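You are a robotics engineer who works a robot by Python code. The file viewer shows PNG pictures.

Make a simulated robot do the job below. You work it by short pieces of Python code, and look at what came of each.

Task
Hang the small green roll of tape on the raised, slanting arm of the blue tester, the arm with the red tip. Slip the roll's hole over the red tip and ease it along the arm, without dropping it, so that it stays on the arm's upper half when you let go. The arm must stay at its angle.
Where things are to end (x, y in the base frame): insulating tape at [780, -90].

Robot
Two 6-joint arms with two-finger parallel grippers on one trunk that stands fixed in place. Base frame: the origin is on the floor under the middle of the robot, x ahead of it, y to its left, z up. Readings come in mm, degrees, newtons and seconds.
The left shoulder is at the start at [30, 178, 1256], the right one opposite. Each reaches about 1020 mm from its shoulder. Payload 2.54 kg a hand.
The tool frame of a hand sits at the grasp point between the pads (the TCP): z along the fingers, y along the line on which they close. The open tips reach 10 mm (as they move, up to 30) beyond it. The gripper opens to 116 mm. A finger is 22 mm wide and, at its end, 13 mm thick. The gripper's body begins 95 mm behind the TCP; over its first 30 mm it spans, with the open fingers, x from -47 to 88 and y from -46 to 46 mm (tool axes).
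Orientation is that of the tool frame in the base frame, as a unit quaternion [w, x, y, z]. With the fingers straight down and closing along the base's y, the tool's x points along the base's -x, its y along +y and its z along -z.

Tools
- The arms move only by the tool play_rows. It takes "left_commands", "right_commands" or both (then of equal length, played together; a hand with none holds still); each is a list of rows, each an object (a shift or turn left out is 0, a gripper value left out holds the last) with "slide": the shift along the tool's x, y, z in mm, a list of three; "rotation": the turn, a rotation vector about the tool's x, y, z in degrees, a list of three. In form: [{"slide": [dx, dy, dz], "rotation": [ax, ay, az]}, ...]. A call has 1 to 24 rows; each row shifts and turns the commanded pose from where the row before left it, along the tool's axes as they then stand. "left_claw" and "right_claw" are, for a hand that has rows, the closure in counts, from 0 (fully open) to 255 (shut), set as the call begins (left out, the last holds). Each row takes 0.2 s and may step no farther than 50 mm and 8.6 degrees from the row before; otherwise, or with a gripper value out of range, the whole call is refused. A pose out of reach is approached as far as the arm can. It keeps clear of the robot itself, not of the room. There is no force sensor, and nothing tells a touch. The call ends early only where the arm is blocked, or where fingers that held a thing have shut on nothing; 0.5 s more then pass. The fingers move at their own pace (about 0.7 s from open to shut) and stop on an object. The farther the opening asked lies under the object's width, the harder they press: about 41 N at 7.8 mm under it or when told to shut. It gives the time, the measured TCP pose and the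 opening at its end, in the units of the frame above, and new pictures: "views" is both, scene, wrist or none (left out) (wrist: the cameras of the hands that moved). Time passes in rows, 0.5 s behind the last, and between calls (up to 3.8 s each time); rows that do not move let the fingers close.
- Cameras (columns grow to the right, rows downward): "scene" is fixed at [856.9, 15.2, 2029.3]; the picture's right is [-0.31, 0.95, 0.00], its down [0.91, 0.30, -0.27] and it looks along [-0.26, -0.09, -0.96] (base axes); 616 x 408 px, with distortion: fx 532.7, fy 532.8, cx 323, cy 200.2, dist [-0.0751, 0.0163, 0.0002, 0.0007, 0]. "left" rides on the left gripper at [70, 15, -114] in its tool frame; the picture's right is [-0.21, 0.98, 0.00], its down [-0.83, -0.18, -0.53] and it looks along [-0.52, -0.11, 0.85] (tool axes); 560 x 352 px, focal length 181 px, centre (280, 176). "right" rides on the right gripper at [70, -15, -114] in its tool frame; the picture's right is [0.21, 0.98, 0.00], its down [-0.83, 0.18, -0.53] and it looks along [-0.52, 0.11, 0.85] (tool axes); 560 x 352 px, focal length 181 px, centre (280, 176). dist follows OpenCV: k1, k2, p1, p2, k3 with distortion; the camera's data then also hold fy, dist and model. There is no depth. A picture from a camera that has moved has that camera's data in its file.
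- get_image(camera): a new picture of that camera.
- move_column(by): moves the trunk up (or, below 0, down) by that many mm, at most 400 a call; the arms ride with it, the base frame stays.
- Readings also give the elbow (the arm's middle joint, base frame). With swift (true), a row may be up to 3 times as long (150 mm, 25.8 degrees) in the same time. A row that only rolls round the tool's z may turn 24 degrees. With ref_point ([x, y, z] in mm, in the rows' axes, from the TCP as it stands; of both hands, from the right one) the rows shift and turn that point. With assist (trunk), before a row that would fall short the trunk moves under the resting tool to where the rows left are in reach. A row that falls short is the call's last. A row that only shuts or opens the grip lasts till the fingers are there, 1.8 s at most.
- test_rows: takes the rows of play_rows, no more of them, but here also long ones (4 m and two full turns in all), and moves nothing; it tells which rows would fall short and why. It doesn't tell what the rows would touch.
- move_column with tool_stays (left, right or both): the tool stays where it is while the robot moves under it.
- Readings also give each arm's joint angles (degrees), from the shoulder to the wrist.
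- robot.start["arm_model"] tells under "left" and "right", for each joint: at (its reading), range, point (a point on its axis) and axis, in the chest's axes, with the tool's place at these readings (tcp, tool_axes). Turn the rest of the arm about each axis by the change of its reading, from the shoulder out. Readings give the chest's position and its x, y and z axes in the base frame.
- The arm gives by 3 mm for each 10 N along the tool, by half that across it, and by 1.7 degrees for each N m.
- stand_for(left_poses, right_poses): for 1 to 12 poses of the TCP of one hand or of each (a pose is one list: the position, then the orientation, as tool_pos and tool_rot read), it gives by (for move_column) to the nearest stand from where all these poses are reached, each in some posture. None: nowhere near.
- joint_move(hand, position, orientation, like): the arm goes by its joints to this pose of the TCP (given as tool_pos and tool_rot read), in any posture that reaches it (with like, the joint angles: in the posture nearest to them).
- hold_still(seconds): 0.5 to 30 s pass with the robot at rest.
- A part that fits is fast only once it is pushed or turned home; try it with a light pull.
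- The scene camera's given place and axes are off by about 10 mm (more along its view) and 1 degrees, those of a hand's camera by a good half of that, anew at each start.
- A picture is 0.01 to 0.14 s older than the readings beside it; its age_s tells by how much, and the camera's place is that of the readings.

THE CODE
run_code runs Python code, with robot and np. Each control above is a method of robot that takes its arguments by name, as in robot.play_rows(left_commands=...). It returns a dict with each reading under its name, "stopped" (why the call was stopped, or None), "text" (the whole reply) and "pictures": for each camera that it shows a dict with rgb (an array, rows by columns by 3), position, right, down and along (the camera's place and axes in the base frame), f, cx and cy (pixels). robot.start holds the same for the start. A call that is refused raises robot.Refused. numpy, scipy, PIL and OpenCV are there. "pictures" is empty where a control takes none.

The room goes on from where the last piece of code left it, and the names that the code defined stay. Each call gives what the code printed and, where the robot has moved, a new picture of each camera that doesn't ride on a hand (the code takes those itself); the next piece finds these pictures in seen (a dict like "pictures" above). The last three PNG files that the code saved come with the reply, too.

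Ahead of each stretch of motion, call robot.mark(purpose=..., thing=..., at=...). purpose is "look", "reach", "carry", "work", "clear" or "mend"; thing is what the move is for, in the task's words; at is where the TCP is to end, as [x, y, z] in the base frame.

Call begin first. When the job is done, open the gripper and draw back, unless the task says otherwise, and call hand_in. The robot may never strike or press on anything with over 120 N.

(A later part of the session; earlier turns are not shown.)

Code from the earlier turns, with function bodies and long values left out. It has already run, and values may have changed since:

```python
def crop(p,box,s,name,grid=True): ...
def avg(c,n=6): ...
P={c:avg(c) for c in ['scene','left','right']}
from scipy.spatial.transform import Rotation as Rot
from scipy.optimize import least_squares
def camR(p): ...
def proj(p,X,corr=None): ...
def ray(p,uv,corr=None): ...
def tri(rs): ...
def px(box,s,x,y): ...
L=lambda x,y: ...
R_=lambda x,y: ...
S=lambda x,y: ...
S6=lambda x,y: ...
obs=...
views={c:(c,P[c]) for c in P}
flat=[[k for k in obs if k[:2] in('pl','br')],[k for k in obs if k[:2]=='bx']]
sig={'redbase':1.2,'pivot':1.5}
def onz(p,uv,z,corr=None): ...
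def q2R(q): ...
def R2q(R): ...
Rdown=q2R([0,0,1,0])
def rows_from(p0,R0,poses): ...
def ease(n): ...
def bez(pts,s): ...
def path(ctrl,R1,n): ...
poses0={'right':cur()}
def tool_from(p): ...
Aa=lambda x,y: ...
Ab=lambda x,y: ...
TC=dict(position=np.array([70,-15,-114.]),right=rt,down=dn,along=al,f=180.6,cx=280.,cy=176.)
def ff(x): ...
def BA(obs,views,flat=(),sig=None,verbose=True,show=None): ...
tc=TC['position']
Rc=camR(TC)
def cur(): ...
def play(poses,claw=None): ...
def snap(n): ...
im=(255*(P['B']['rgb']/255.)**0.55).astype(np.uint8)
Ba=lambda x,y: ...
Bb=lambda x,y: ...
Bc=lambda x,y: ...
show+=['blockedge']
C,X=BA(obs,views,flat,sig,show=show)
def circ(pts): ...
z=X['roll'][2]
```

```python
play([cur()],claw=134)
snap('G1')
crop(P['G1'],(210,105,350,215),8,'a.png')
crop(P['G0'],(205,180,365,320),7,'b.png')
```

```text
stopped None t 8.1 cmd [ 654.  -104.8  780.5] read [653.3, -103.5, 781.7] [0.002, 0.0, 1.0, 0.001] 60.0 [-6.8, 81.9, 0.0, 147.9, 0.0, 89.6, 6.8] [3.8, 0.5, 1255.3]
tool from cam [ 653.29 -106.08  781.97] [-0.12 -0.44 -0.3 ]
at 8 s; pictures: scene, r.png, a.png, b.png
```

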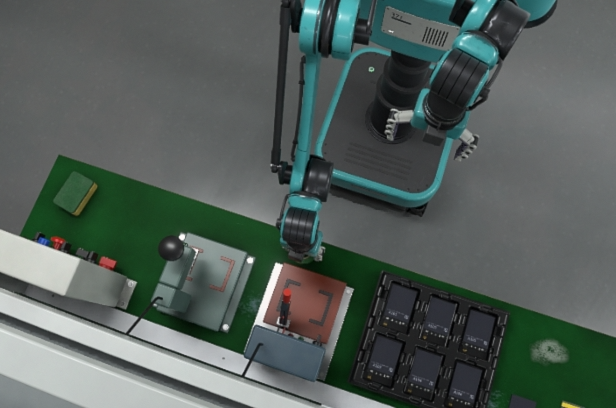

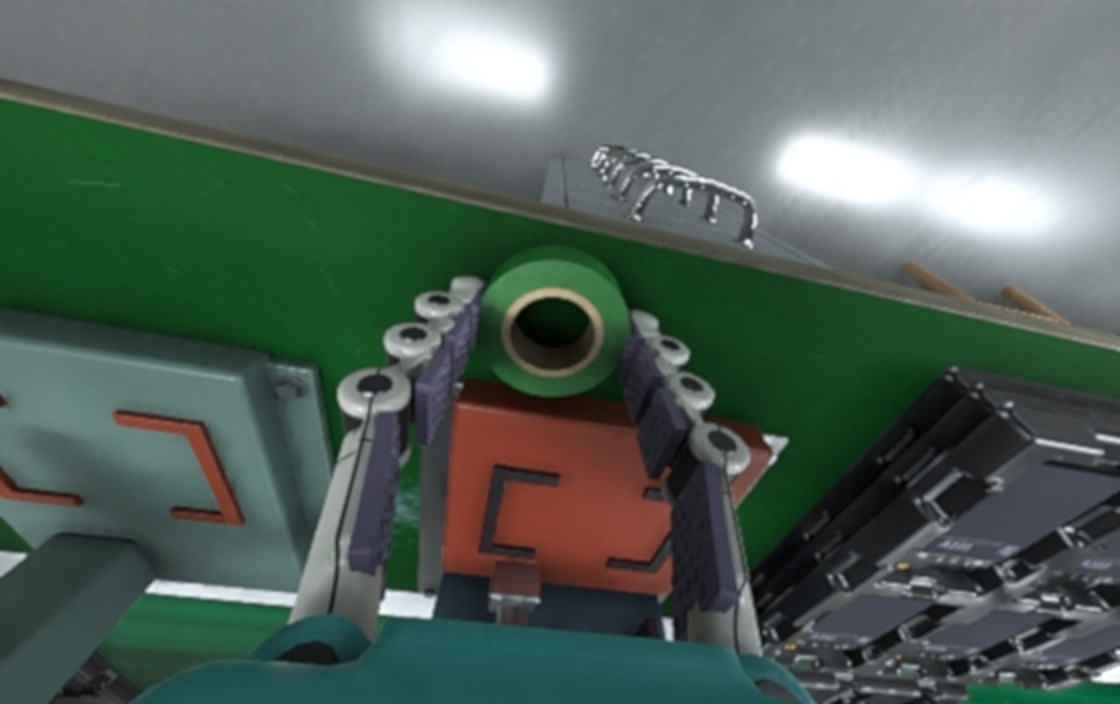

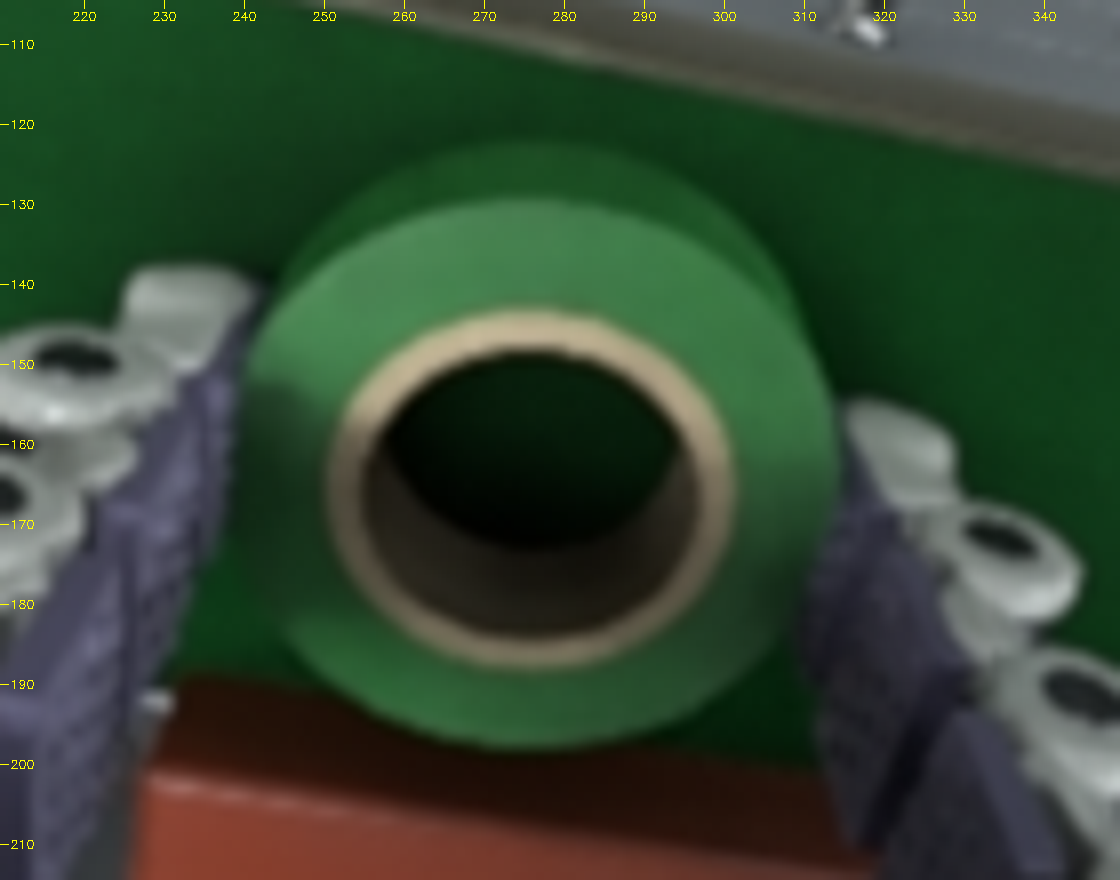

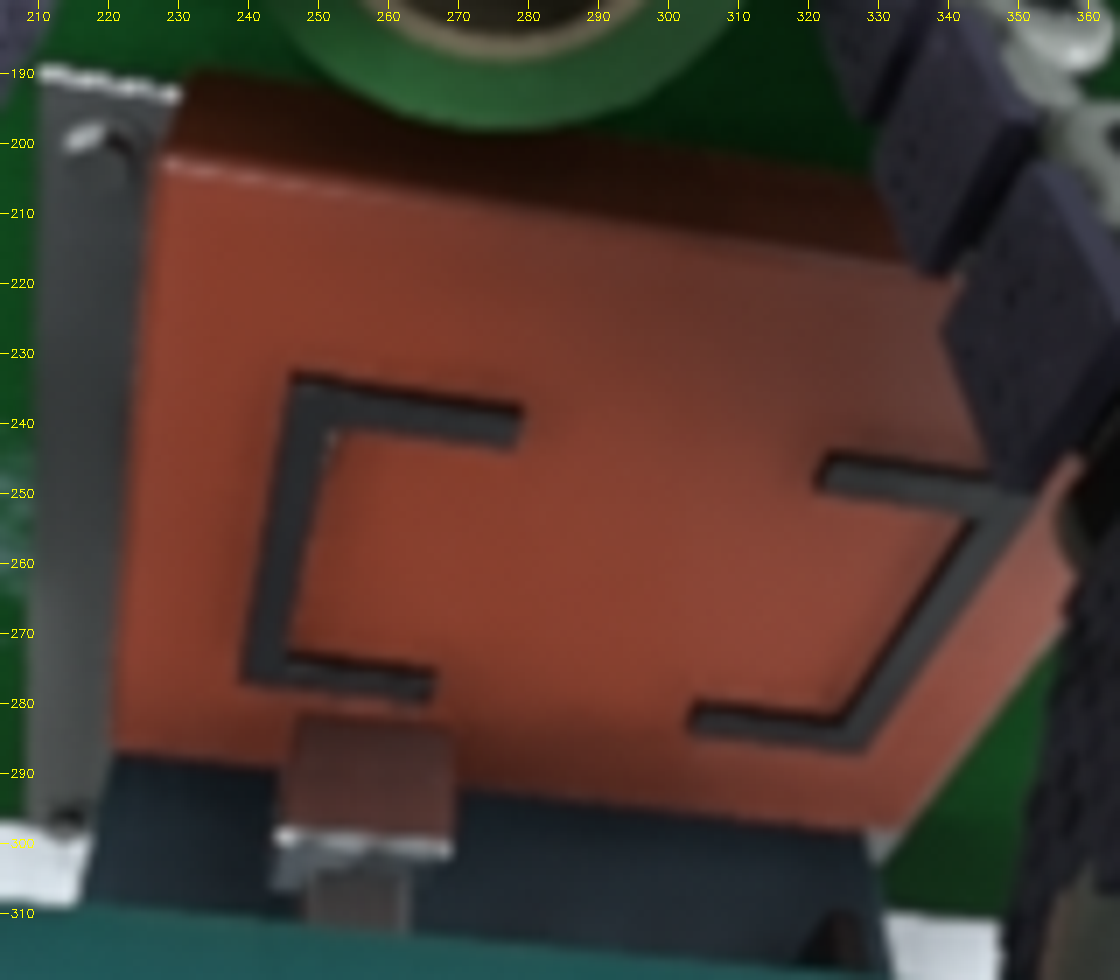

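```python
def cam_at(pose,p):
    t,R=pose; M=R.as_matrix()@Rc; q=dict(p); q.update(position=t+R.apply(tc),right=M[:,0],down=M[:,1],along=M[:,2]); return q
poses0['right']=(np.array([509.7,-306.8,1169.3]),Rdown)
for v in ['right','A','B','G0']: views[v]=('right',cam_at(poses0[v],P[v]))
views.pop('G1',None)
Ga=lambda x,y:px((210,105),8,x,y); Gb=lambda x,y:px((205,180),7,x,y)
c,d=circ([onz(views['G0'][1],Ga(*a),767,C['hand']) for a in [(329,488),(739,490),(534,309),(534,670)]])
obs['roll']['G0']=tuple(proj(views['G0'][1],[c[0],c[1],767],C['hand'])[0])
for k,uv in dict(pl_nr=Gb(160,163),br_nr=Gb(311,403),br_fr=Gb(265,667),br_fl=Gb(850,735)).items(): obs[k]['G0']=uv
obs['hg_r']=dict(B=Bb(285,292),G0=Gb(277,835),scene=S(283,920),left=L(395,633))
obs['hg_l']=dict(B=Bb(476,317),G0=Gb(453,850),scene=S(407,955),left=L(476,624))
obs['bar_r']=dict(B=Bb(272,1016),A=Ab(432,478),right=R_(484,792),scene=S(324,757))
obs['bar_l']=dict(B=Bb(432,1030),scene=S(400,774))
for k in ['hg_r','hg_l','bar_r','bar_l']: sig[k]=0.7; show.append(k)
flat=[[k for k in obs if k[:2]==g] for g in ('pl','br','bx')]
C,X=BA(obs,views,flat,sig,show=show)
def armfit():
    def pt(x,s,n,y=0):
        th=np.radians(x[3]); return x[:3]+s*np.array([np.sin(th),0,-np.cos(th)])+n*np.array([-np.cos(th),0,-np.sin(th)])+np.array([0,y,0])
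    def f(x):
        r_,Lr,sb,db,s1,s2,dp,t,sb2=x[4:]; r=[]
        def add(Xp,o,s):
            for v,uv in o.items(): r.extend((proj(views[v][1],Xp,C[v])[0]-uv)/s)
        add(pt(x,0,0),obs['tip'],.25)
        add(pt(x,0,r_),dict(A=Ab(527,682),scene=S(384,635)),.4); add(pt(x,0,-r_),dict(A=Ab(510,796),scene=S(360,711)),.4)
        add(pt(x,Lr,r_),dict(A=Ab(483,465),B=Bb(352,1003),left=L(343,822)),.6); add(pt(x,Lr,-r_),dict(scene=S(352,781)),.5)
        add(pt(x,sb,db),obs['blockedge'],.4); add(pt(x,sb,t),dict(B=Bb(362,795),A=Ab(468,388)),.5)
        add(pt(x,sb2,db),dict(B=Bb(380,432)),.5); r.append(((s1-sb)-(sb2-s2))/1.5)
        add(pt(x,s1,dp),obs['g1tip'],.5); add(pt(x,s2,dp),obs['g2tip'],.5); add(pt(x,s1,db),obs['g1base'],.8); add(pt(x,s2,db),obs['g2base'],.8)
        return np.array(r)
    s=least_squares(f,np.r_[X['tip'],20,8,48,77,14,83,120,26,5,126],loss='soft_l1'); print('tip,theta,r,Lr,sb,db,s1,s2,dp,t,sb2\n',s.x,'\n',np.sqrt(np.diag(np.linalg.inv(s.jac.T@s.jac))),s.cost); return s.x,pt
arm,apt=armfit()
print('axis at s=170',apt(arm,170,0),'hinge back',onz(P['scene'],S(268,990),X['hg_r'][2],C['scene']),onz(P['scene'],S(388,1028),X['hg_r'][2],C['scene']))
for z in (13,14,15,16):
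    print(z,circ([onz(TC,Ga(*a),z,C['hand']) for a in [(219,470),(848,475),(534,198),(534,750)]]),circ([onz(TC,Ga(*a),z,C['hand']) for a in [(361,492),(700,494),(531,348),(531,639)]]))
```

```text
scene [ -6.35  -6.84 -19.09  -0.43   0.13  -0.34]
left [ 5.91  3.93 16.31 -0.43  0.16 -0.09]
right [ 3.11 -0.93  1.09 -0.23  0.09 -0.07]
hand [ 2.96 -0.95  1.15 -0.27  0.08 -0.1 ]
A [ 2.33 -0.37  1.59 -0.36  0.03 -0.19]
B [ 3.22 -1.56  0.73 -0.23  0.1  -0.09]
G0 [ 3.1  -1.09  1.11 -0.29  0.09 -0.07]
[ 9.93 23.09 10.66]
roll [ 653.73 -104.51  767.24] [0.99 0.62 2.09] {'left': 0.1, 'right': 0.1, 'scene': 0.1, 'A': 0.1, 'B': 0.1, 'G0': 0.0}
tip [775.3  -92.86 950.45] [1.33 0.83 1.47] {'left': 0.2, 'right': 0.2, 'scene': 0.1, 'A': 0.2}
br_nr [ 735.76 -115.75  772.29] [1.19 0.73 1.78] {'left': 0.4, 'right': 0.4, 'scene': 0.3, 'A': 0.1, 'B': 0.2, 'G0': 0.0}
redbase [788.9  -92.91 904.19] [2.46 1.59 2.81] {'left': 0.4, 'right': 0.5, 'scene': 0.2, 'A': 0.3}
pivot [832.72 -93.83 785.3 ] [3.46 2.78 6.11] {'left': 0.6, 'right': 0.2, 'scene': 0.3}
g1tip [776.6  -93.26 863.44] [2.95 1.08 2.49] {'left': 0.3, 'right': 0.2, 'A': 0.1, 'B': 0.1}
g1base [787.73 -92.9  868.54] [3.07 1.11 2.42] {'left': 0.7, 'right': 0.7, 'A': 0.6, 'B': 0.4}
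g2tip [791.63 -93.2  827.77] [3.45 1.2  3.21] {'left': 0.4, 'right': 0.3, 'A': 0.3, 'B': 0.4}
g2base [802.66 -92.86 832.16] [3.46 1.22 3.05] {'left': 0.3, 'right': 0.0, 'A': 0.3, 'B': 0.2}
blocktop [790.79 -93.1  875.52] [3.4  1.1  2.46] {'left': 0.2, 'A': 0.1, 'B': 0.1}
blockedge [788.67 -93.32 872.52] [2.7  0.97 2.13] {'left': 0.4, 'A': 0.2, 'B': 0.1}
hg_r [ 823.76 -108.19  790.26] [2.   1.05 1.96] {'B': 0.2, 'G0': 0.2, 'scene': 0.1, 'left': 0.7}
hg_l [822.52 -77.98 790.63] [1.97 1.09 1.95] {'B': 0.2, 'G0': 0.2, 'scene': 0.1, 'left': 0.1}
bar_r [ 790.88 -100.09  900.76] [1.79 0.95 1.62] {'B': 0.2, 'A': 0.6, 'right': 0.6, 'scene': 0.6}
bar_l [790.13 -84.25 901.12] [1.94 1.03 1.62] {'B': 0.0, 'scene': 0.1}
tip,theta,r,Lr,sb,db,s1,s2,dp,t,sb2
 [775.18 -92.99 950.61  19.12   8.29  48.39  77.24  13.53  84.05 119.73  26.1    3.83 126.82] 
 [0.42 0.18 0.37 1.27 0.44 1.12 1.27 2.14 1.22 1.53 2.05 2.44 1.63] 13.79166366293514
axis at s=170 [830.87 -92.99 789.99] hinge back [ 840.16 -106.09  790.26] [839.46 -76.9  790.26]
13 (array([-0.06,  0.15]), np.float64(62.578902208618935)) (array([ 0.29, -0.25]), np.float64(33.52385042992911))
14 (array([-0.62,  0.25]), np.float64(63.07746524601069)) (array([-0.27, -0.16]), np.float64(33.79093329820468))
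15 (array([-1.19,  0.35]), np.float64(63.57602828340248)) (array([-0.83, -0.06]), np.float64(34.05801616648021))
16 (array([-1.75,  0.45]), np.float64(64.07459132079427)) (array([-1.39,  0.03]), np.float64(34.32509903475577))
at 8 s; pictures: none, as the robot has not moved
```

```python
arm[3]=19.4
ROLL=np.array([-0.3,0,23.2])   # roll centre in the tool frame
def pose_for(s,n,alpha,y=0):
    R=Rot.from_euler('y',-(arm[3]-alpha),degrees=True)*Rdown
    return apt(arm,s,n,y)-R.apply(ROLL),R
pe,Re=pose_for(-21,0,0); print(pe)
carry=path([(654,-104,900),(655,-98,1030),pose_for(-62,0,0)[0],pe],Re,15)
def clear(pose):
    t,R=pose; pts=np.array([apt(arm,s,8.5*np.cos(a),8.5*np.sin(a)) for s in np.arange(0,130,3) for a in np.arange(0,6.28,.4)]+[apt(arm,84,27),apt(arm,120,27)])
    q=R.inv().apply(pts-t)-ROLL; r=np.hypot(q[:,0],q[:,1]); dr=np.maximum(np.maximum(r-31.5,16.7-r),0); dz=np.maximum(abs(q[:,2])-9.5,0); return np.hypot(dr,dz).min()
for p in carry: print(p[0],round(clear(p),1))
print(robot.test_rows(right_commands=rows_from(*cur(),carry))['text'])
for a in (0,10,13,16,20,25):
    print(a,robot.test_rows(right_commands=rows_from(*cur(),[carry[7],carry[-1],pose_for(45,0,0),pose_for(77,5,a)]))['text'])
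```

```text
[760.22 -92.99 992.2 ]
[ 654.   -104.78  783.66] 119.5
[ 654.01 -104.69  793.15] 114.8
[ 654.09 -104.51  808.97] 108.6
[ 654.46 -104.14  831.11] 100.8
[ 655.63 -103.51  859.55] 90.6
[ 657.99 -102.7   887.91] 84.6
[ 662.07 -101.69  916.06] 81.3
[ 668.65 -100.47  943.72] 66.1
[678.89 -99.   970.21] 50.5
[694.64 -97.24 993.74] 40.4
[ 717.94  -95.24 1009.46] 40.1
[ 739.71  -93.82 1010.31] 34.6
[ 753.38  -93.17 1002.71] 23.9
[758.99 -93.   995.12] 16.6
[760.22 -92.99 992.2 ] 14.1
every row is in reach
0 every row is in reach
10 every row is in reach
13 every row is in reach
16 right hand would fall short: row 4 (row 4: joint 2 at its end (1 is at the shoulder); short by 4.0 mm and 2.0 degrees; the last pose is in reach with the trunk moved by -50.0 mm; with assist the robot looks for a place from which the rows are in reach)
20 right hand would fall short: row 4 (row 4: joint 2 at its end (1 is at the shoulder); short by 8.0 mm and 5.0 degrees; the last pose is in reach with the trunk moved by -100.0 mm; with assist the robot looks for a place from which the rows are in reach)
25 right hand would fall short: row 4 (row 4: joint 2 at its end (1 is at the shoulder); short by 14.0 mm and 9.0 degrees; no clear posture reaches the last pose from here; it does with the tool turned by [21.0, -21.0, -2.0] degrees about the base axes; with assist the robot looks for a place from which the rows are in reach)
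at 8 s; pictures: scene
```

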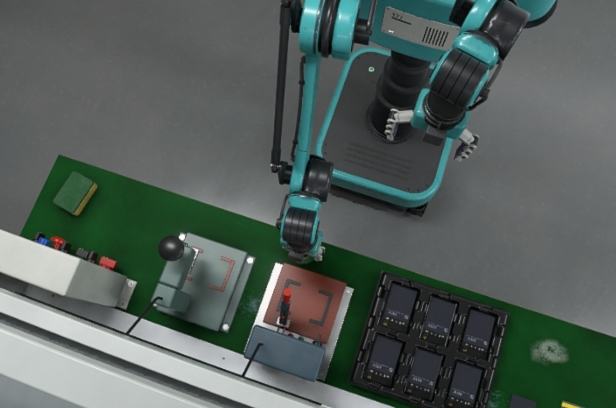

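```python
robot.mark(purpose='carry',thing='small green roll of tape',at=[float(round(v)) for v in pe])
play(carry)
snap('T0')
crop(P['T0'],(215,85,340,210),9,'a.png')
P['left1']=avg('left'); crop(P['left1'],(180,195,310,325),8,'l.png')
```

```text
stopped None t 11.5 cmd [760.22 -92.99 992.2 ] read [757.7, -90.8, 993.8] [0.169, 0.0, 0.986, -0.001] 60.0 [-7.7, 58.5, 0.0, 130.7, -2.8, 70.6, 8.2] [3.9, 0.6, 1255.3]
tool from cam [759.64 -92.09 993.86] [ 0.02 -0.15 -0.29]
at 12 s; pictures: scene, r.png, a.png, l.png
```

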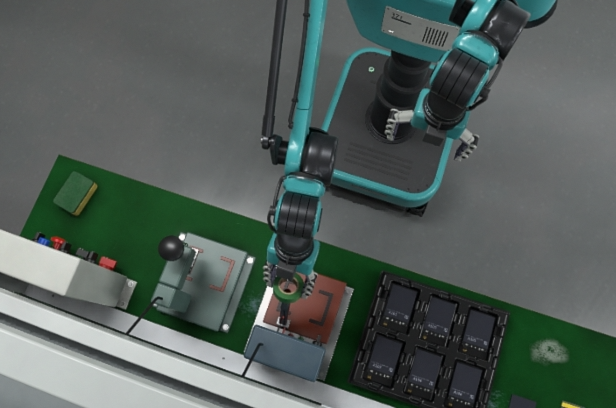

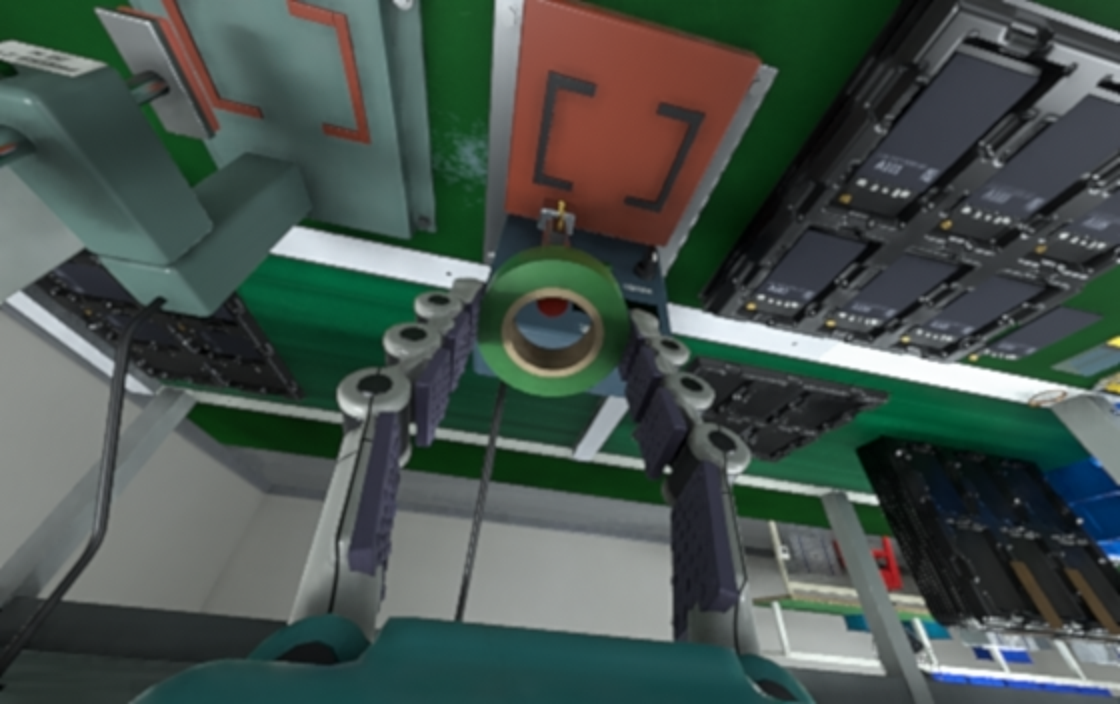

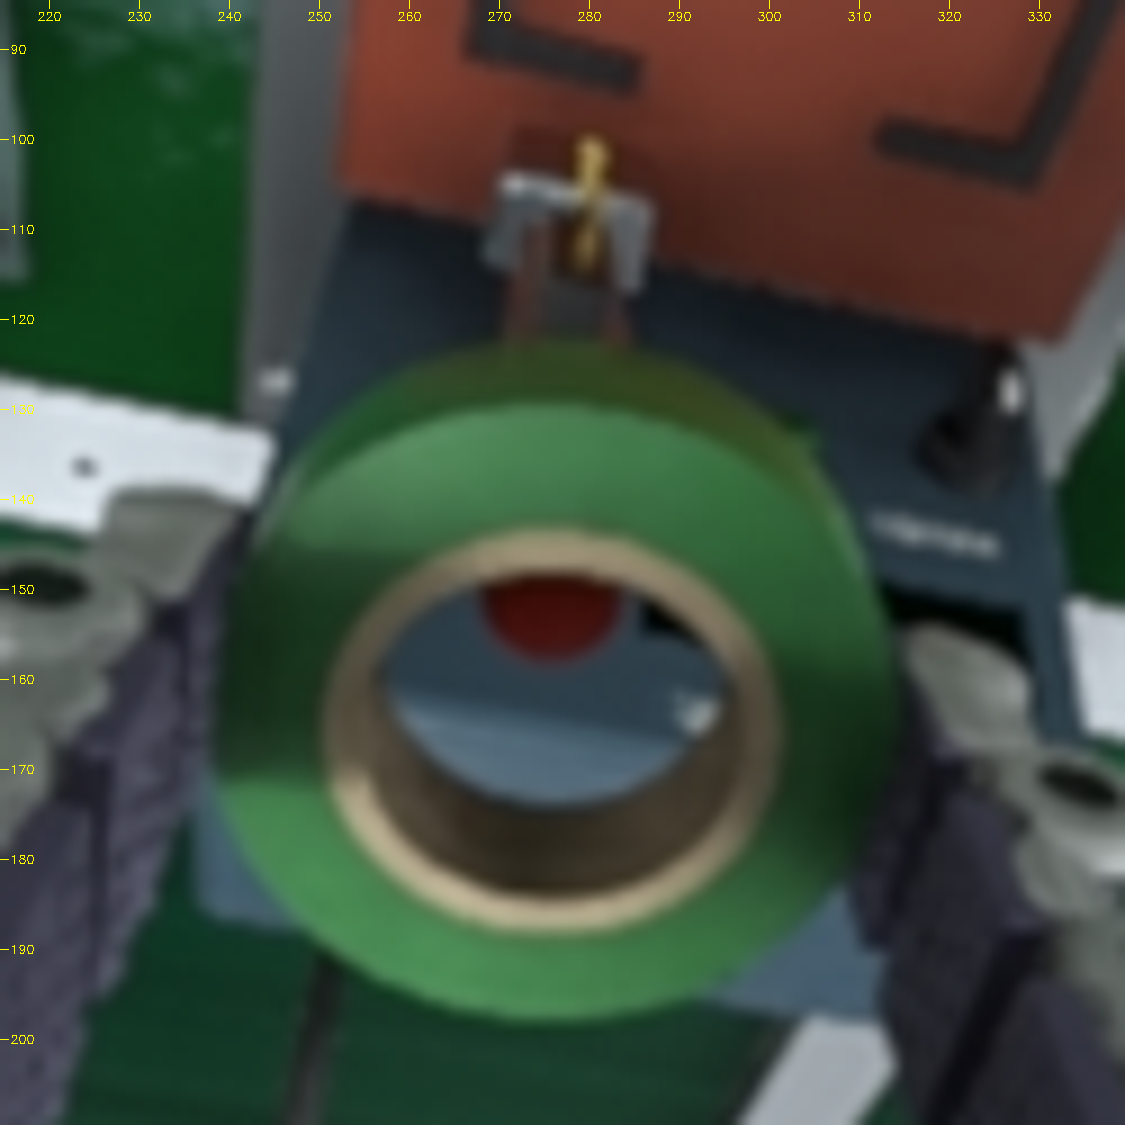

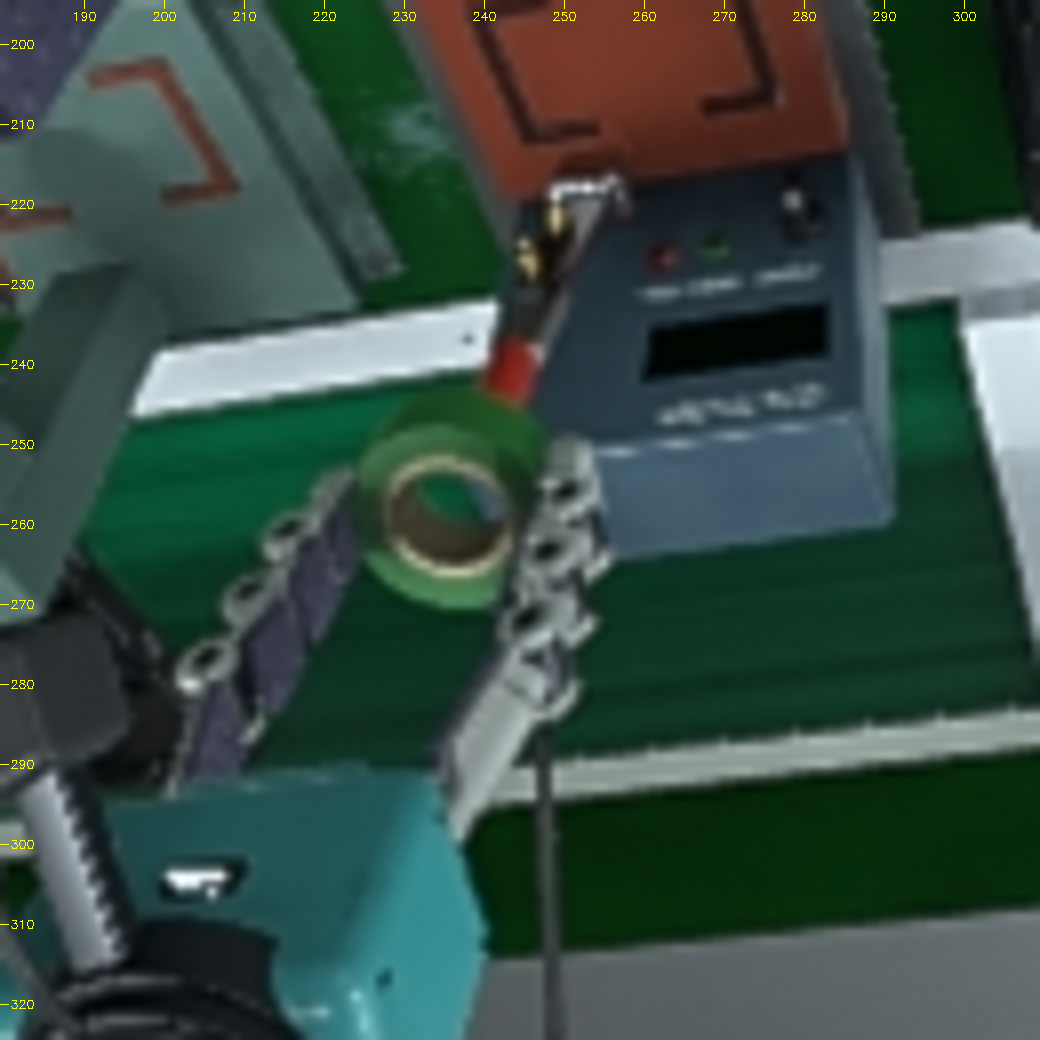

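```python
views['T0']=('right',cam_at(poses0['T0'],P['T0']))
Ta=lambda x,y:px((215,85),9,x,y)
for k,uv in dict(br_fr=Ta(486,43),br_fl=Ta(1022,168),pl_fr=Ta(336,192),pl_fl=Ta(1057,347),g1tip=Ta(593,140),hg_r=Ta(503,180),hg_l=Ta(652,205),blockedge=Ta(577,283),ds3=Ta(1022,610),tip=Ta(552,594)).items():
    print(k,np.array(uv),proj(views['T0'][1],X[k],C['hand'])[0]); obs[k]['T0']=uv
C,X=BA(obs,views,flat,sig,show=show)
arm,apt=armfit()
P['s1']=avg('scene',12); crop(P['s1'],(255,260,325,340),14,'a.png')
crop((255*(P['scene']['rgb']/255.)**0.5).astype(np.uint8),(265,285,305,340),20,'b.png')
crop((255*(P['T0']['rgb']/255.)**0.7).astype(np.uint8),(260,92,300,132),24,'c.png')
```

```text
br_fr [268.5   89.28] [268.88  88.51]
br_fl [328.06 103.17] [329.03 102.86]
pl_fr [251.83 105.83] [252.07 104.87]
pl_fl [331.94 123.06] [333.75 123.11]
g1tip [280.39 100.06] [281.87 103.94]
hg_r [270.39 104.5 ] [270.26 104.34]
hg_l [286.94 107.28] [287.72 107.74]
blockedge [278.61 115.94] [279.41 116.33]
ds3 [328.06 152.28] [328.78 152.93]
tip [275.83 150.5 ] [276.72 151.55]
scene [ -6.76  -9.37 -16.98  -0.57   0.14  -0.22]
left [ 5.52  4.15 17.57 -0.41  0.17  0.03]
right [ 3.14 -0.37  1.32 -0.1   0.06  0.03]
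hand [ 2.98 -0.47  1.3  -0.09  0.06  0.01]
A [ 2.26  0.03  2.13 -0.22 -0.01 -0.08]
B [ 3.1  -1.08  1.01 -0.04  0.08  0.03]
G0 [ 3.05 -0.93  1.3  -0.09  0.07  0.04]
T0 [ 3.24  0.03  0.85 -0.04  0.1   0.04]
[ 9.95 23.14 10.63]
roll [ 653.85 -104.6   766.33] [0.92 0.58 2.05] {'left': 0.1, 'right': 0.1, 'scene': 0.1, 'A': 0.1, 'B': 0.1, 'G0': 0.0}
tip [775.07 -93.41 949.84] [1.21 0.62 1.42] {'left': 0.2, 'right': 0.3, 'scene': 0.1, 'A': 0.2, 'T0': 0.1}
br_nr [ 735.99 -116.04  771.26] [1.09 0.65 1.73] {'left': 0.5, 'right': 0.5, 'scene': 0.3, 'A': 0.1, 'B': 0.2, 'G0': 0.1}
redbase [788.83 -93.42 903.53] [2.41 1.51 2.79] {'left': 0.5, 'right': 0.5, 'scene': 0.2, 'A': 0.3}
pivot [832.85 -94.4  784.25] [3.41 2.74 6.11] {'left': 0.7, 'right': 0.3, 'scene': 0.4}
g1tip [771.35 -94.82 866.15] [2.05 0.87 2.14] {'left': 0.9, 'right': 0.9, 'A': 0.9, 'B': 0.5, 'T0': 1.1}
g1base [787.49 -93.4  868.1 ] [3.02 1.01 2.4 ] {'left': 0.7, 'right': 0.7, 'A': 0.6, 'B': 0.4}
g2tip [791.41 -93.68 827.27] [3.41 1.11 3.21] {'left': 0.4, 'right': 0.4, 'A': 0.3, 'B': 0.4}
g2base [802.41 -93.37 831.65] [3.42 1.12 3.04] {'left': 0.3, 'right': 0.0, 'A': 0.3, 'B': 0.2}
blocktop [790.48 -93.6  875.11] [3.36 1.   2.44] {'left': 0.1, 'A': 0.1, 'B': 0.1}
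blockedge [788.29 -93.84 872.16] [1.67 0.75 1.81] {'left': 0.3, 'A': 0.2, 'B': 0.1, 'T0': 0.0}
hg_r [ 823.88 -108.43  789.28] [1.68 0.9  1.89] {'B': 0.4, 'G0': 0.2, 'scene': 0.2, 'left': 0.6, 'T0': 0.6}
hg_l [822.27 -78.55 789.79] [1.68 0.92 1.88] {'B': 0.3, 'G0': 0.1, 'scene': 0.2, 'left': 0.1, 'T0': 0.3}
bar_r [ 790.79 -100.57  900.23] [1.71 0.83 1.58] {'B': 0.2, 'A': 0.7, 'right': 0.6, 'scene': 0.7}
bar_l [790.1  -84.74 900.59] [1.86 0.91 1.58] {'B': 0.0, 'scene': 0.1}
tip,theta,r,Lr,sb,db,s1,s2,dp,t,sb2
 [774.9  -93.54 950.06  18.87   8.21  48.15  77.18  13.03  83.89 119.39  25.98   3.44 126.58] 
 [0.42 0.15 0.4  1.25 0.47 1.12 1.16 1.9  1.07 1.56 1.91 2.3  1.63] 22.89346901772581
at 12 s; pictures: a.png, b.png, c.png
```

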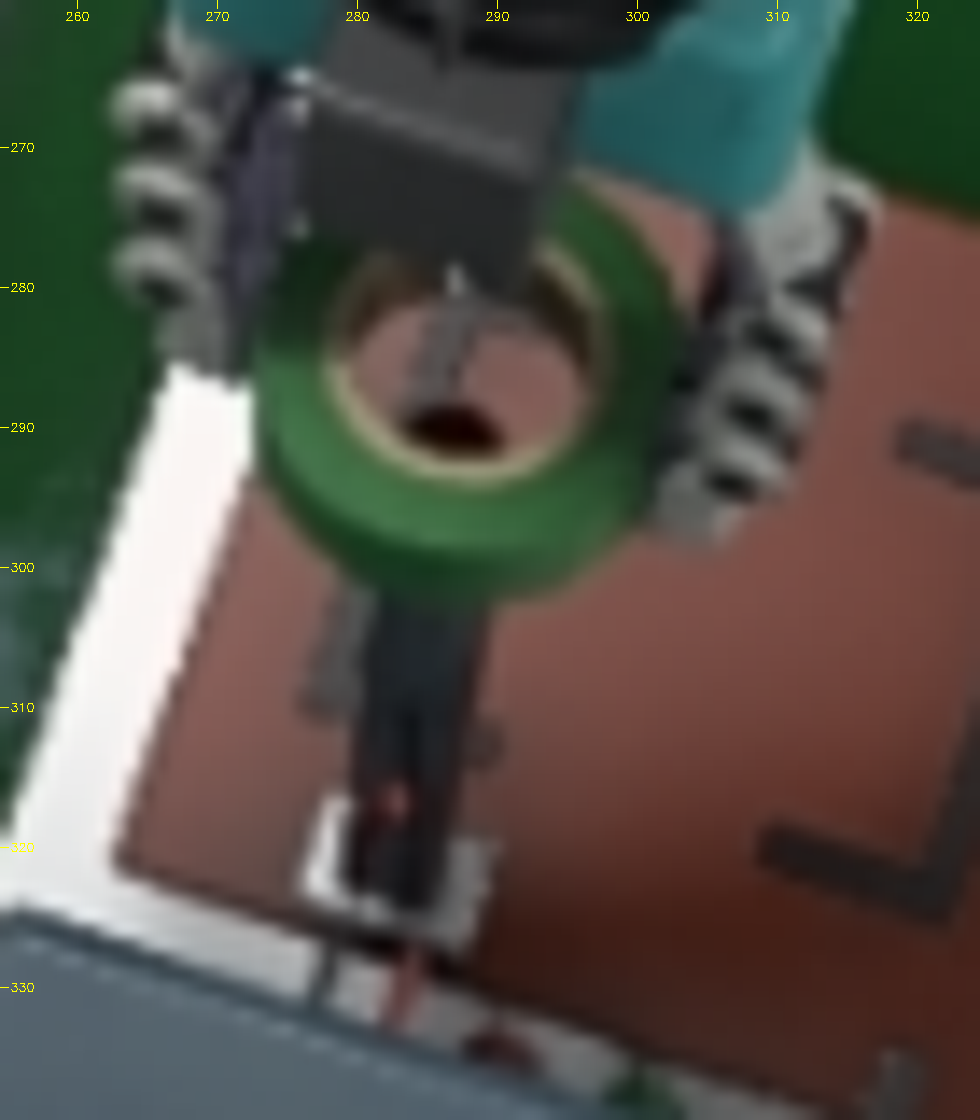

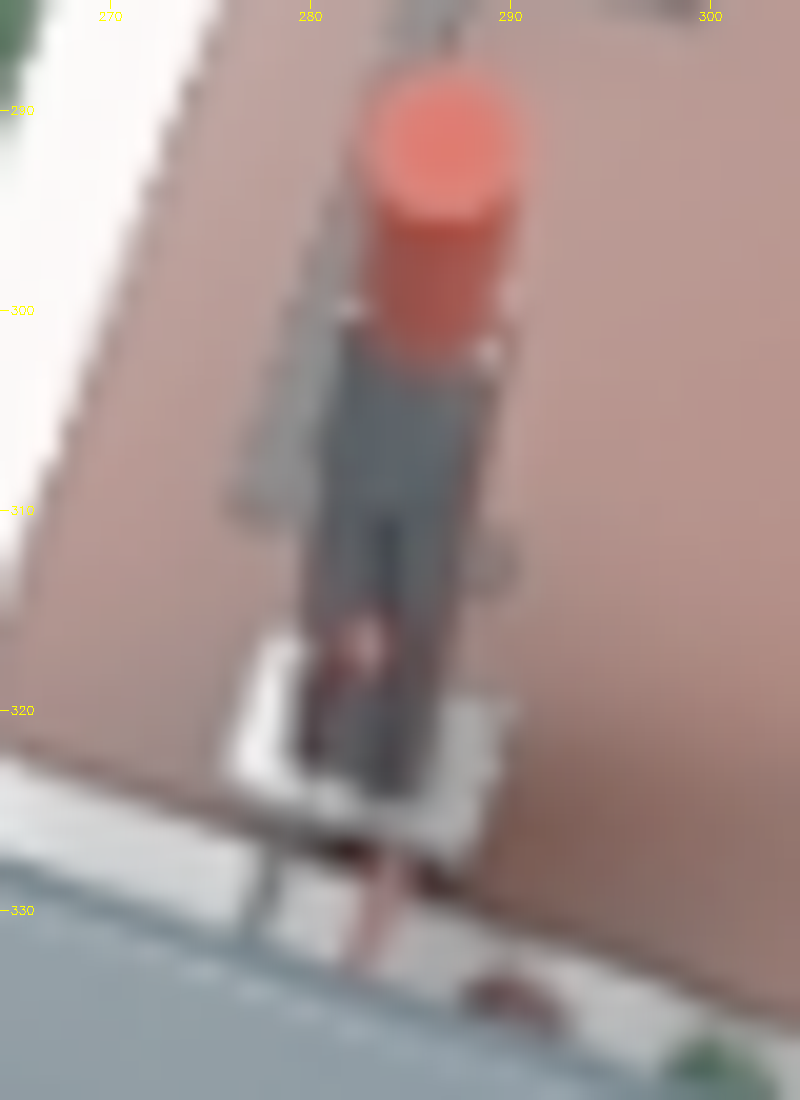

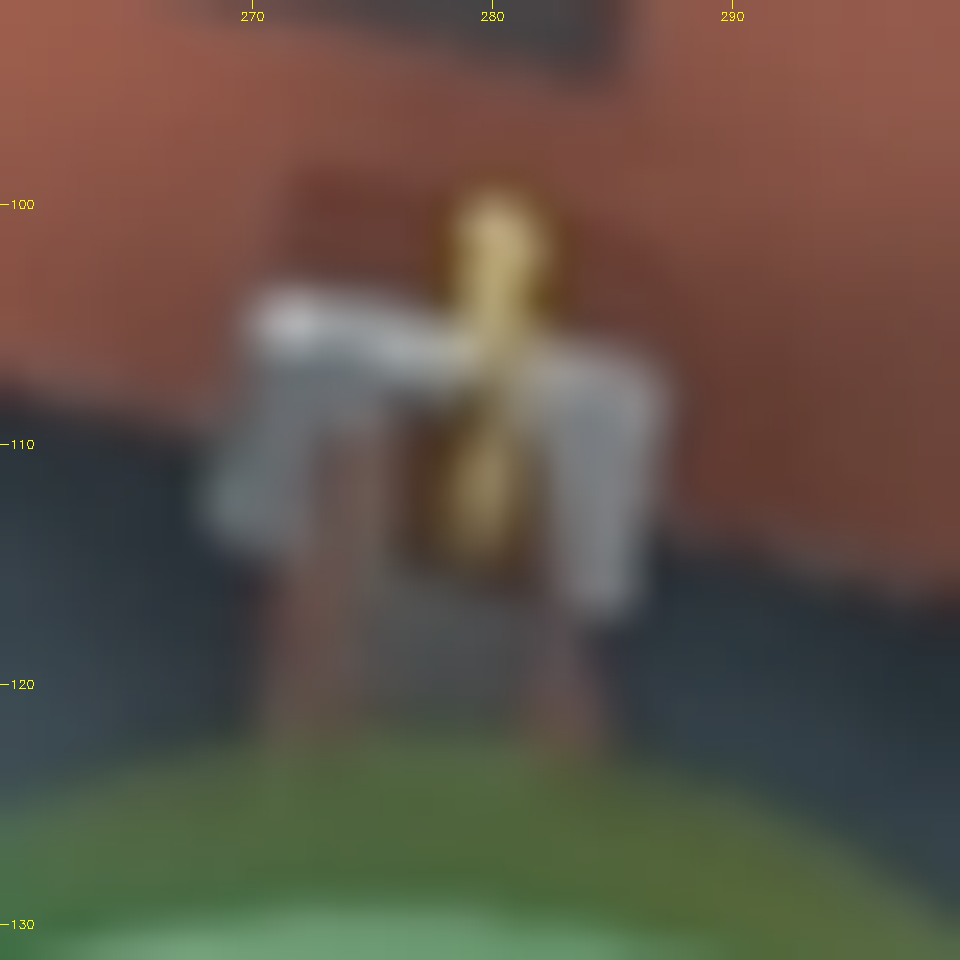

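```python
Tc=lambda x,y:px((260,92),24,x,y)
obs['g1tip'].pop('T0'); obs['g2tip']['T0']=Tc(502,200); obs['blockedge']['T0']=Tc(462,585)
C,X=BA(obs,views,flat,sig,show=show)
arm,apt=armfit()
def toarm(Xp):
    th=np.radians(arm[3]); d=np.array(Xp)-arm[:3]; return np.array([d@[np.sin(th),0,-np.cos(th)],d@[-np.cos(th),0,-np.sin(th)],d[1]])
for k in show: print(k,toarm(X[k]))
print('roll',toarm(cur()[0]+cur()[1].apply(ROLL)))
def ons(v,uv,s):
    o,d=ray(views[v][1],uv,C[v]); a=toarm(o); b=toarm(o+d)-a; return a+b*(s-a[0])/b[0]
def onn(v,uv,n):
    o,d=ray(views[v][1],uv,C[v]); a=toarm(o); b=toarm(o+d)-a; return a+b*(n-a[1])/b[1]
Sb=lambda x,y:px((265,285),20,x,y)
for s_ in (48,50,52):
    print('bar corners scene',ons('scene',Sb(346,316),s_),ons('scene',Sb(492,362),s_),ons('scene',Sb(512,290),s_),'B',ons('B',Bb(275,1010),s_),ons('B',Bb(432,1022),s_))
print('black wire start',onn('scene',Sb(391,520),-5),'red',onn('scene',Sb(365,630),-5),'bar foot',onn('scene',Sb(350,790),-4.5))
print('probe end',ons('T0',Tc(502,185),arm[9]))
print('hinge T0',[toarm(onz(views['T0'][1],Tc(*a),789.5,C['T0'])) for a in [(255,300),(668,375),(625,625),(205,540)]])
Lb=lambda x,y:px((180,195),8,x,y); Sa=lambda x,y:px((255,260),14,x,y)
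top=cur()[0]+cur()[1].apply(ROLL-[0,0,9.5])
print(proj(P['left'],top,C['left']),Lb(448,516),proj(P['scene'],top,C['scene']),Sa(470,352))
```

```text
scene [ -6.81  -9.31 -17.04  -0.57   0.14  -0.21]
left [ 5.69  4.21 17.59 -0.4   0.15  0.04]
right [ 3.15 -0.32  1.28 -0.1   0.06  0.03]
hand [ 3.   -0.43  1.26 -0.09  0.06  0.01]
A [ 2.27  0.09  2.11 -0.21 -0.01 -0.08]
B [ 3.15 -1.04  1.   -0.03  0.07  0.03]
G0 [ 3.08 -0.9   1.27 -0.09  0.06  0.04]
T0 [ 3.23  0.04  0.72 -0.04  0.1   0.04]
[ 9.92 23.09 10.63]
roll [ 653.89 -104.59  766.29] [0.92 0.58 2.05] {'left': 0.1, 'right': 0.1, 'scene': 0.1, 'A': 0.1, 'B': 0.1, 'G0': 0.0}
tip [775.09 -93.43 949.84] [1.21 0.62 1.42] {'left': 0.2, 'right': 0.3, 'scene': 0.1, 'A': 0.3, 'T0': 0.1}
br_nr [ 736.02 -116.04  771.25] [1.09 0.65 1.73] {'left': 0.5, 'right': 0.4, 'scene': 0.3, 'A': 0.1, 'B': 0.2, 'G0': 0.1}
redbase [788.88 -93.42 903.54] [2.4  1.51 2.79] {'left': 0.5, 'right': 0.5, 'scene': 0.2, 'A': 0.3}
pivot [832.89 -94.4  784.25] [3.41 2.74 6.11] {'left': 0.6, 'right': 0.3, 'scene': 0.4}
g1tip [776.47 -93.7  863.  ] [2.9  0.99 2.48] {'left': 0.3, 'right': 0.2, 'A': 0.1, 'B': 0.1}
g1base [787.59 -93.37 868.06] [3.02 1.01 2.4 ] {'left': 0.7, 'right': 0.7, 'A': 0.6, 'B': 0.4}
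g2tip [790.82 -93.86 827.73] [2.22 0.94 2.63] {'left': 0.5, 'right': 0.4, 'A': 0.2, 'B': 0.4, 'T0': 0.2}
g2base [802.52 -93.34 831.59] [3.41 1.12 3.04] {'left': 0.3, 'right': 0.1, 'A': 0.3, 'B': 0.1}
blocktop [790.57 -93.56 875.08] [3.36 1.   2.44] {'left': 0.1, 'A': 0.1, 'B': 0.1}
blockedge [788.1  -93.8  872.27] [1.67 0.75 1.81] {'left': 0.3, 'A': 0.1, 'B': 0.1, 'T0': 0.1}
hg_r [ 823.87 -108.43  789.29] [1.68 0.9  1.89] {'B': 0.3, 'G0': 0.2, 'scene': 0.2, 'left': 0.6, 'T0': 0.6}
hg_l [822.27 -78.56 789.79] [1.68 0.92 1.88] {'B': 0.3, 'G0': 0.1, 'scene': 0.2, 'left': 0.2, 'T0': 0.4}
bar_r [ 790.84 -100.55  900.23] [1.71 0.83 1.58] {'B': 0.2, 'A': 0.7, 'right': 0.6, 'scene': 0.7}
bar_l [790.13 -84.7  900.6 ] [1.86 0.91 1.58] {'B': 0.0, 'scene': 0.1}
tip,theta,r,Lr,sb,db,s1,s2,dp,t,sb2
 [774.93 -93.49 950.07  19.38   8.2   48.46  77.26  13.64  84.11 120.2   26.11   4.01 127.28] 
 [0.42 0.14 0.4  1.03 0.48 1.05 1.1  1.66 1.07 1.35 1.79 2.05 1.42] 14.879519477703791
roll [133.19 175.16 -11.09]
tip [ 0.27 -0.08  0.07]
pivot [175.65   0.34  -0.91]
redbase [48.52  2.28  0.08]
blocktop [75.92 10.13 -0.07]
g1tip [82.65 27.44 -0.21]
g2tip [120.68  25.61  -0.37]
g1base [81.56 15.27  0.13]
g2base [120.91  13.29   0.15]
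br_nr [155.77  96.04 -22.54]
blockedge [77.75 13.39 -0.31]
hg_r [167.9    7.18 -14.94]
hg_l [166.9    8.52  14.94]
bar_r [52.29  1.53 -7.05]
bar_l [51.71  2.08  8.79]
roll [-21.43  -0.41   0.51]
bar corners scene [48.   -1.65 -7.65] [48.   -1.3   8.63] [48.    7.17  7.94] B [48.    7.08 -7.42] [48.    7.4   7.83]
bar corners scene [50.   -0.82 -7.86] [50.   -0.47  8.45] [50.    8.02  7.76] B [50.    4.73 -7.19] [50.    5.06  8.28]
bar corners scene [52.    0.01 -8.06] [52.    0.36  8.28] [52.    8.86  7.59] B [52.    2.39 -6.97] [52.    2.72  8.72]
black wire start [90.22 -5.    0.63] red [123.88  -5.    -0.83] bar foot [174.85  -4.5   -0.51]
probe end [120.2   26.62  -0.8 ]
hinge T0 [array([167.35,   8.13, -14.55]), array([166.9 ,   9.42,  15.22]), array([173.71,  -9.95,  16.75]), array([173.9 , -10.49, -15.19])]
[[236.13 258.87]] (235.5, 259.0) [[287.52 285.41]] (288.07142857142856, 284.64285714285717)
at 12 s; pictures: none, as the robot has not moved
```

```python
import itertools,time
def sim(cases,T=0.6,dt=2.5e-4):
    # my own rough model; frame: x=n (front), y, z=-s (up the arm)
    A=np.array(cases,float); N=len(A); al,nf,mu,dp,tb,ri,gap=A.T; al=np.radians(al); ro=31.3; h=9.5; g=9810*np.array([np.sin(np.radians(19.4)),0,-np.cos(np.radians(19.4))])
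    R=Rot.from_rotvec(np.c_[0*al+0.01,-al,0*al]).as_matrix()
    p=np.c_[nf,0*nf+0.7,-82+gap]-np.einsum('nij,nj->ni',R,np.c_[ri,0*ri,0*ri-h])
    o=np.ones(N); V=lambda a,b,c:np.stack([a*o,b*o,c*o],1)
    segs=[(V(-tb,y,-50),V(-tb,y,-170),0) for y in(-8.8,8.8)]+[(V(5,y,-50),V(5,y,-170),0) for y in(-8.8,8.8)]+[(V(13.6,y,-77),V(13.6,y,-127),0) for y in(-5,5)]+[(V(13,0,-s),V(dp-2,0,-s),2) for s in(84,120)]
    a=np.stack([s[0] for s in segs],1); b=np.stack([s[1] for s in segs],1); rad=np.array([s[2] for s in segs]); K=len(segs)
    rm=((ri+ro)/2)[:,None,None]; hw=((ro-ri)/2)[:,None,None]; e=0.4
    def sdf(q):
        r=np.hypot(q[...,0],q[...,1]); u=abs(r-rm)-hw+e; w=abs(q[...,2])-h+e
        return np.hypot(np.maximum(u,0),np.maximum(w,0))+np.minimum(np.maximum(u,w),0)-e
    v=np.zeros((N,3)); w=np.zeros((N,3)); ft=np.zeros((N,K,3)); I=np.array([348,348,636.]); k=2e5; c=250
    G=np.linspace(-1,1,9)
    for it in range(int(T/dt)):
        la=np.einsum('nji,nkj->nki',R,a-p[:,None]); ld=np.einsum('nji,nkj->nki',R,b-a)
        t=np.broadcast_to(np.linspace(0,1,25),(N,K,25)); wd=1/24
        for j in range(6):
            d=sdf(la[:,:,None]+t[...,None]*ld[:,:,None]); tb_=np.take_along_axis(t,d.argmin(2)[...,None],2); t=np.clip(tb_+wd*G,0,1); wd/=4
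        q=la+tb_*ld; E=np.r_[np.zeros((1,3)),np.eye(3)*1e-3]; d=sdf(q[:,:,None]+E); gr=(d[...,1:]-d[...,:1]); gr/=np.linalg.norm(gr,axis=2,keepdims=True)+1e-12
        pen=rad-d[...,0]; n=-np.einsum('nij,nkj->nki',R,gr); r=np.einsum('nij,nkj->nki',R,q)+n*rad[:,None]
        vc=v[:,None]+np.cross(w[:,None],r); vn=(vc*n).sum(2); fn=np.where(pen>0,np.maximum(k*pen-c*vn,0),0)
        vt=vc-vn[...,None]*n; ft=ft-k*vt*dt; ft-=(ft*n).sum(2,keepdims=True)*n; lim=(mu[:,None]*fn)[...,None]
        ft*=np.minimum(1,lim/(np.linalg.norm(ft,axis=2,keepdims=True)+1e-9)); f2=ft-c*vt; f2*=np.minimum(1,lim/(np.linalg.norm(f2,axis=2,keepdims=True)+1e-9))
        F=fn[...,None]*n+f2; live=(p[:,2]>-135)[:,None]
        v=(v+(F.sum(1)+g)*dt)*live; w=(w+np.einsum('nij,nj->ni',R,np.einsum('nji,nj->ni',R,np.cross(r,F).sum(1))/I)*dt)*live
        p=p+v*dt; R=Rot.from_rotvec(w*dt).as_matrix()@R
    return -p[:,2],p[:,0],np.degrees(np.arcsin(-R[:,0,2])),np.degrees(np.arcsin(R[:,1,2]))
rel=[(0,19),(0,22),(0,24),(13,20),(13,22),(13,23.5),(20,20),(20,22)]
env=[(mu,dp,tb,ri) for mu in(.4,.7,1) for dp,tb,ri in[(25.5,4,16.7),(26.5,5,16.5),(28,5,16.3)]]
t0=time.time(); out=sim([(a,n,mu,dp,tb,ri,1.0) for a,n in rel for mu,dp,tb,ri in env],T=0.4); print(time.time()-t0)
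for nm,o in zip(['s','n','alpha','beta'],out):
    print(nm)
    for r_,row in zip(rel,o.reshape(len(rel),-1)): print(r_,row.round(0))
```

```text
3.7515170574188232
s
(0, 19) [86. 85. 85. 86. 85. 84. 86. 85. 84.]
(0, 22) [117.  85.  85.  84.  84.  84.  85.  84.  84.]
(0, 24) [118.  84.  85. 118.  77.  80.  87.  76.  77.]
(13, 20) [86. 85. 85. 86. 85. 84. 86. 85. 84.]
(13, 22) [85. 85. 85. 85. 84. 83. 85. 83. 82.]
(13, 23.5) [81. 85. 84. 80. 81. 80. 80. 79. 78.]
(20, 20) [86. 85. 85. 86. 85. 84. 86. 85. 84.]
(20, 22) [86. 85. 84. 85. 83. 82. 84. 81. 81.]
n
(0, 19) [1. 0. 0. 1. 0. 0. 1. 0. 0.]
(0, 22) [4. 0. 0. 3. 1. 1. 1. 1. 1.]
(0, 24) [4. 1. 0. 4. 6. 4. 8. 7. 6.]
(13, 20) [1. 0. 0. 1. 1. 1. 1. 1. 1.]
(13, 22) [1. 0. 0. 1. 1. 2. 2. 2. 3.]
(13, 23.5) [7. 0. 1. 7. 4. 4. 6. 5. 5.]
(20, 20) [1. 0. 0. 1. 1. 1. 1. 1. 1.]
(20, 22) [1. 0. 0. 1. 2. 2. 2. 3. 3.]
alpha
(0, 19) [40. 39. 38. 40. 38. 37. 40. 38. 37.]
(0, 22) [27. 38. 38. 33. 36. 35. 38. 36. 35.]
(0, 24) [ 29.  36.  38.  28.  14.  21. -14.  12.  14.]
(13, 20) [41. 39. 38. 40. 37. 37. 40. 37. 36.]
(13, 22) [39. 38. 38. 39. 35. 33. 38. 31. 29.]
(13, 23.5) [17. 38. 36. 19. 25. 23. 20. 20. 19.]
(20, 20) [41. 39. 38. 40. 37. 37. 40. 37. 36.]
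(20, 22) [40. 38. 37. 39. 31. 30. 35. 27. 27.]
beta
(0, 19) [2. 0. 1. 2. 1. 1. 2. 2. 2.]
(0, 22) [4. 2. 0. 9. 4. 5. 3. 4. 5.]
(0, 24) [ 0.  4.  0. -1.  7.  8.  8.  7.  8.]
(13, 20) [-0.  0.  1.  1.  2.  3.  2.  2.  2.]
(13, 22) [4. 1. 1. 4. 5. 5. 4. 4. 4.]
(13, 23.5) [1. 2. 3. 3. 6. 7. 6. 5. 6.]
(20, 20) [-0.  0.  1.  1.  3.  3.  2.  3.  3.]
(20, 22) [2. 2. 2. 4. 5. 5. 4. 4. 4.]
at 12 s; pictures: none, as the robot has not moved
```

```python
pe,Re=pose_for(52,0,0)
robot.mark(purpose='carry',thing='small green roll of tape',at=[float(round(v)) for v in pe])
pp=path([pe],Re,11); print([round(clear(p),1) for p in pp])
play(pp)
snap('T1'); views['T1']=('right',cam_at(poses0['T1'],P['T1'])); C['T1']=C['hand']
crop((255*(P['T1']['rgb']/255.)**0.7).astype(np.uint8),(225,90,335,225),9,'a.png')
P['left2']=avg('left'); crop(P['left2'],(200,195,300,295),10,'l.png')
P['s2']=avg('scene',12); crop(P['s2'],(250,270,320,345),14,'s.png')
```

```text
[np.float64(12.9), np.float64(9.8), np.float64(7.7), np.float64(7.8), np.float64(7.8), np.float64(7.9), np.float64(8.0), np.float64(8.1), np.float64(8.1), np.float64(8.2), np.float64(8.2)]
stopped None t 14.1 cmd [784.2  -93.49 922.8 ] read [782.0, -92.7, 923.1] [0.169, 0.0, 0.986, 0.0] 60.0 [-7.4, 69.8, 0.0, 132.4, -2.7, 70.6, 7.9] [3.7, -0.7, 1255.5]
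tool from cam [783.46 -92.85 923.72] [-0.04 -0.19 -0.3 ]
at 14 s; pictures: scene, a.png, l.png, s.png
```

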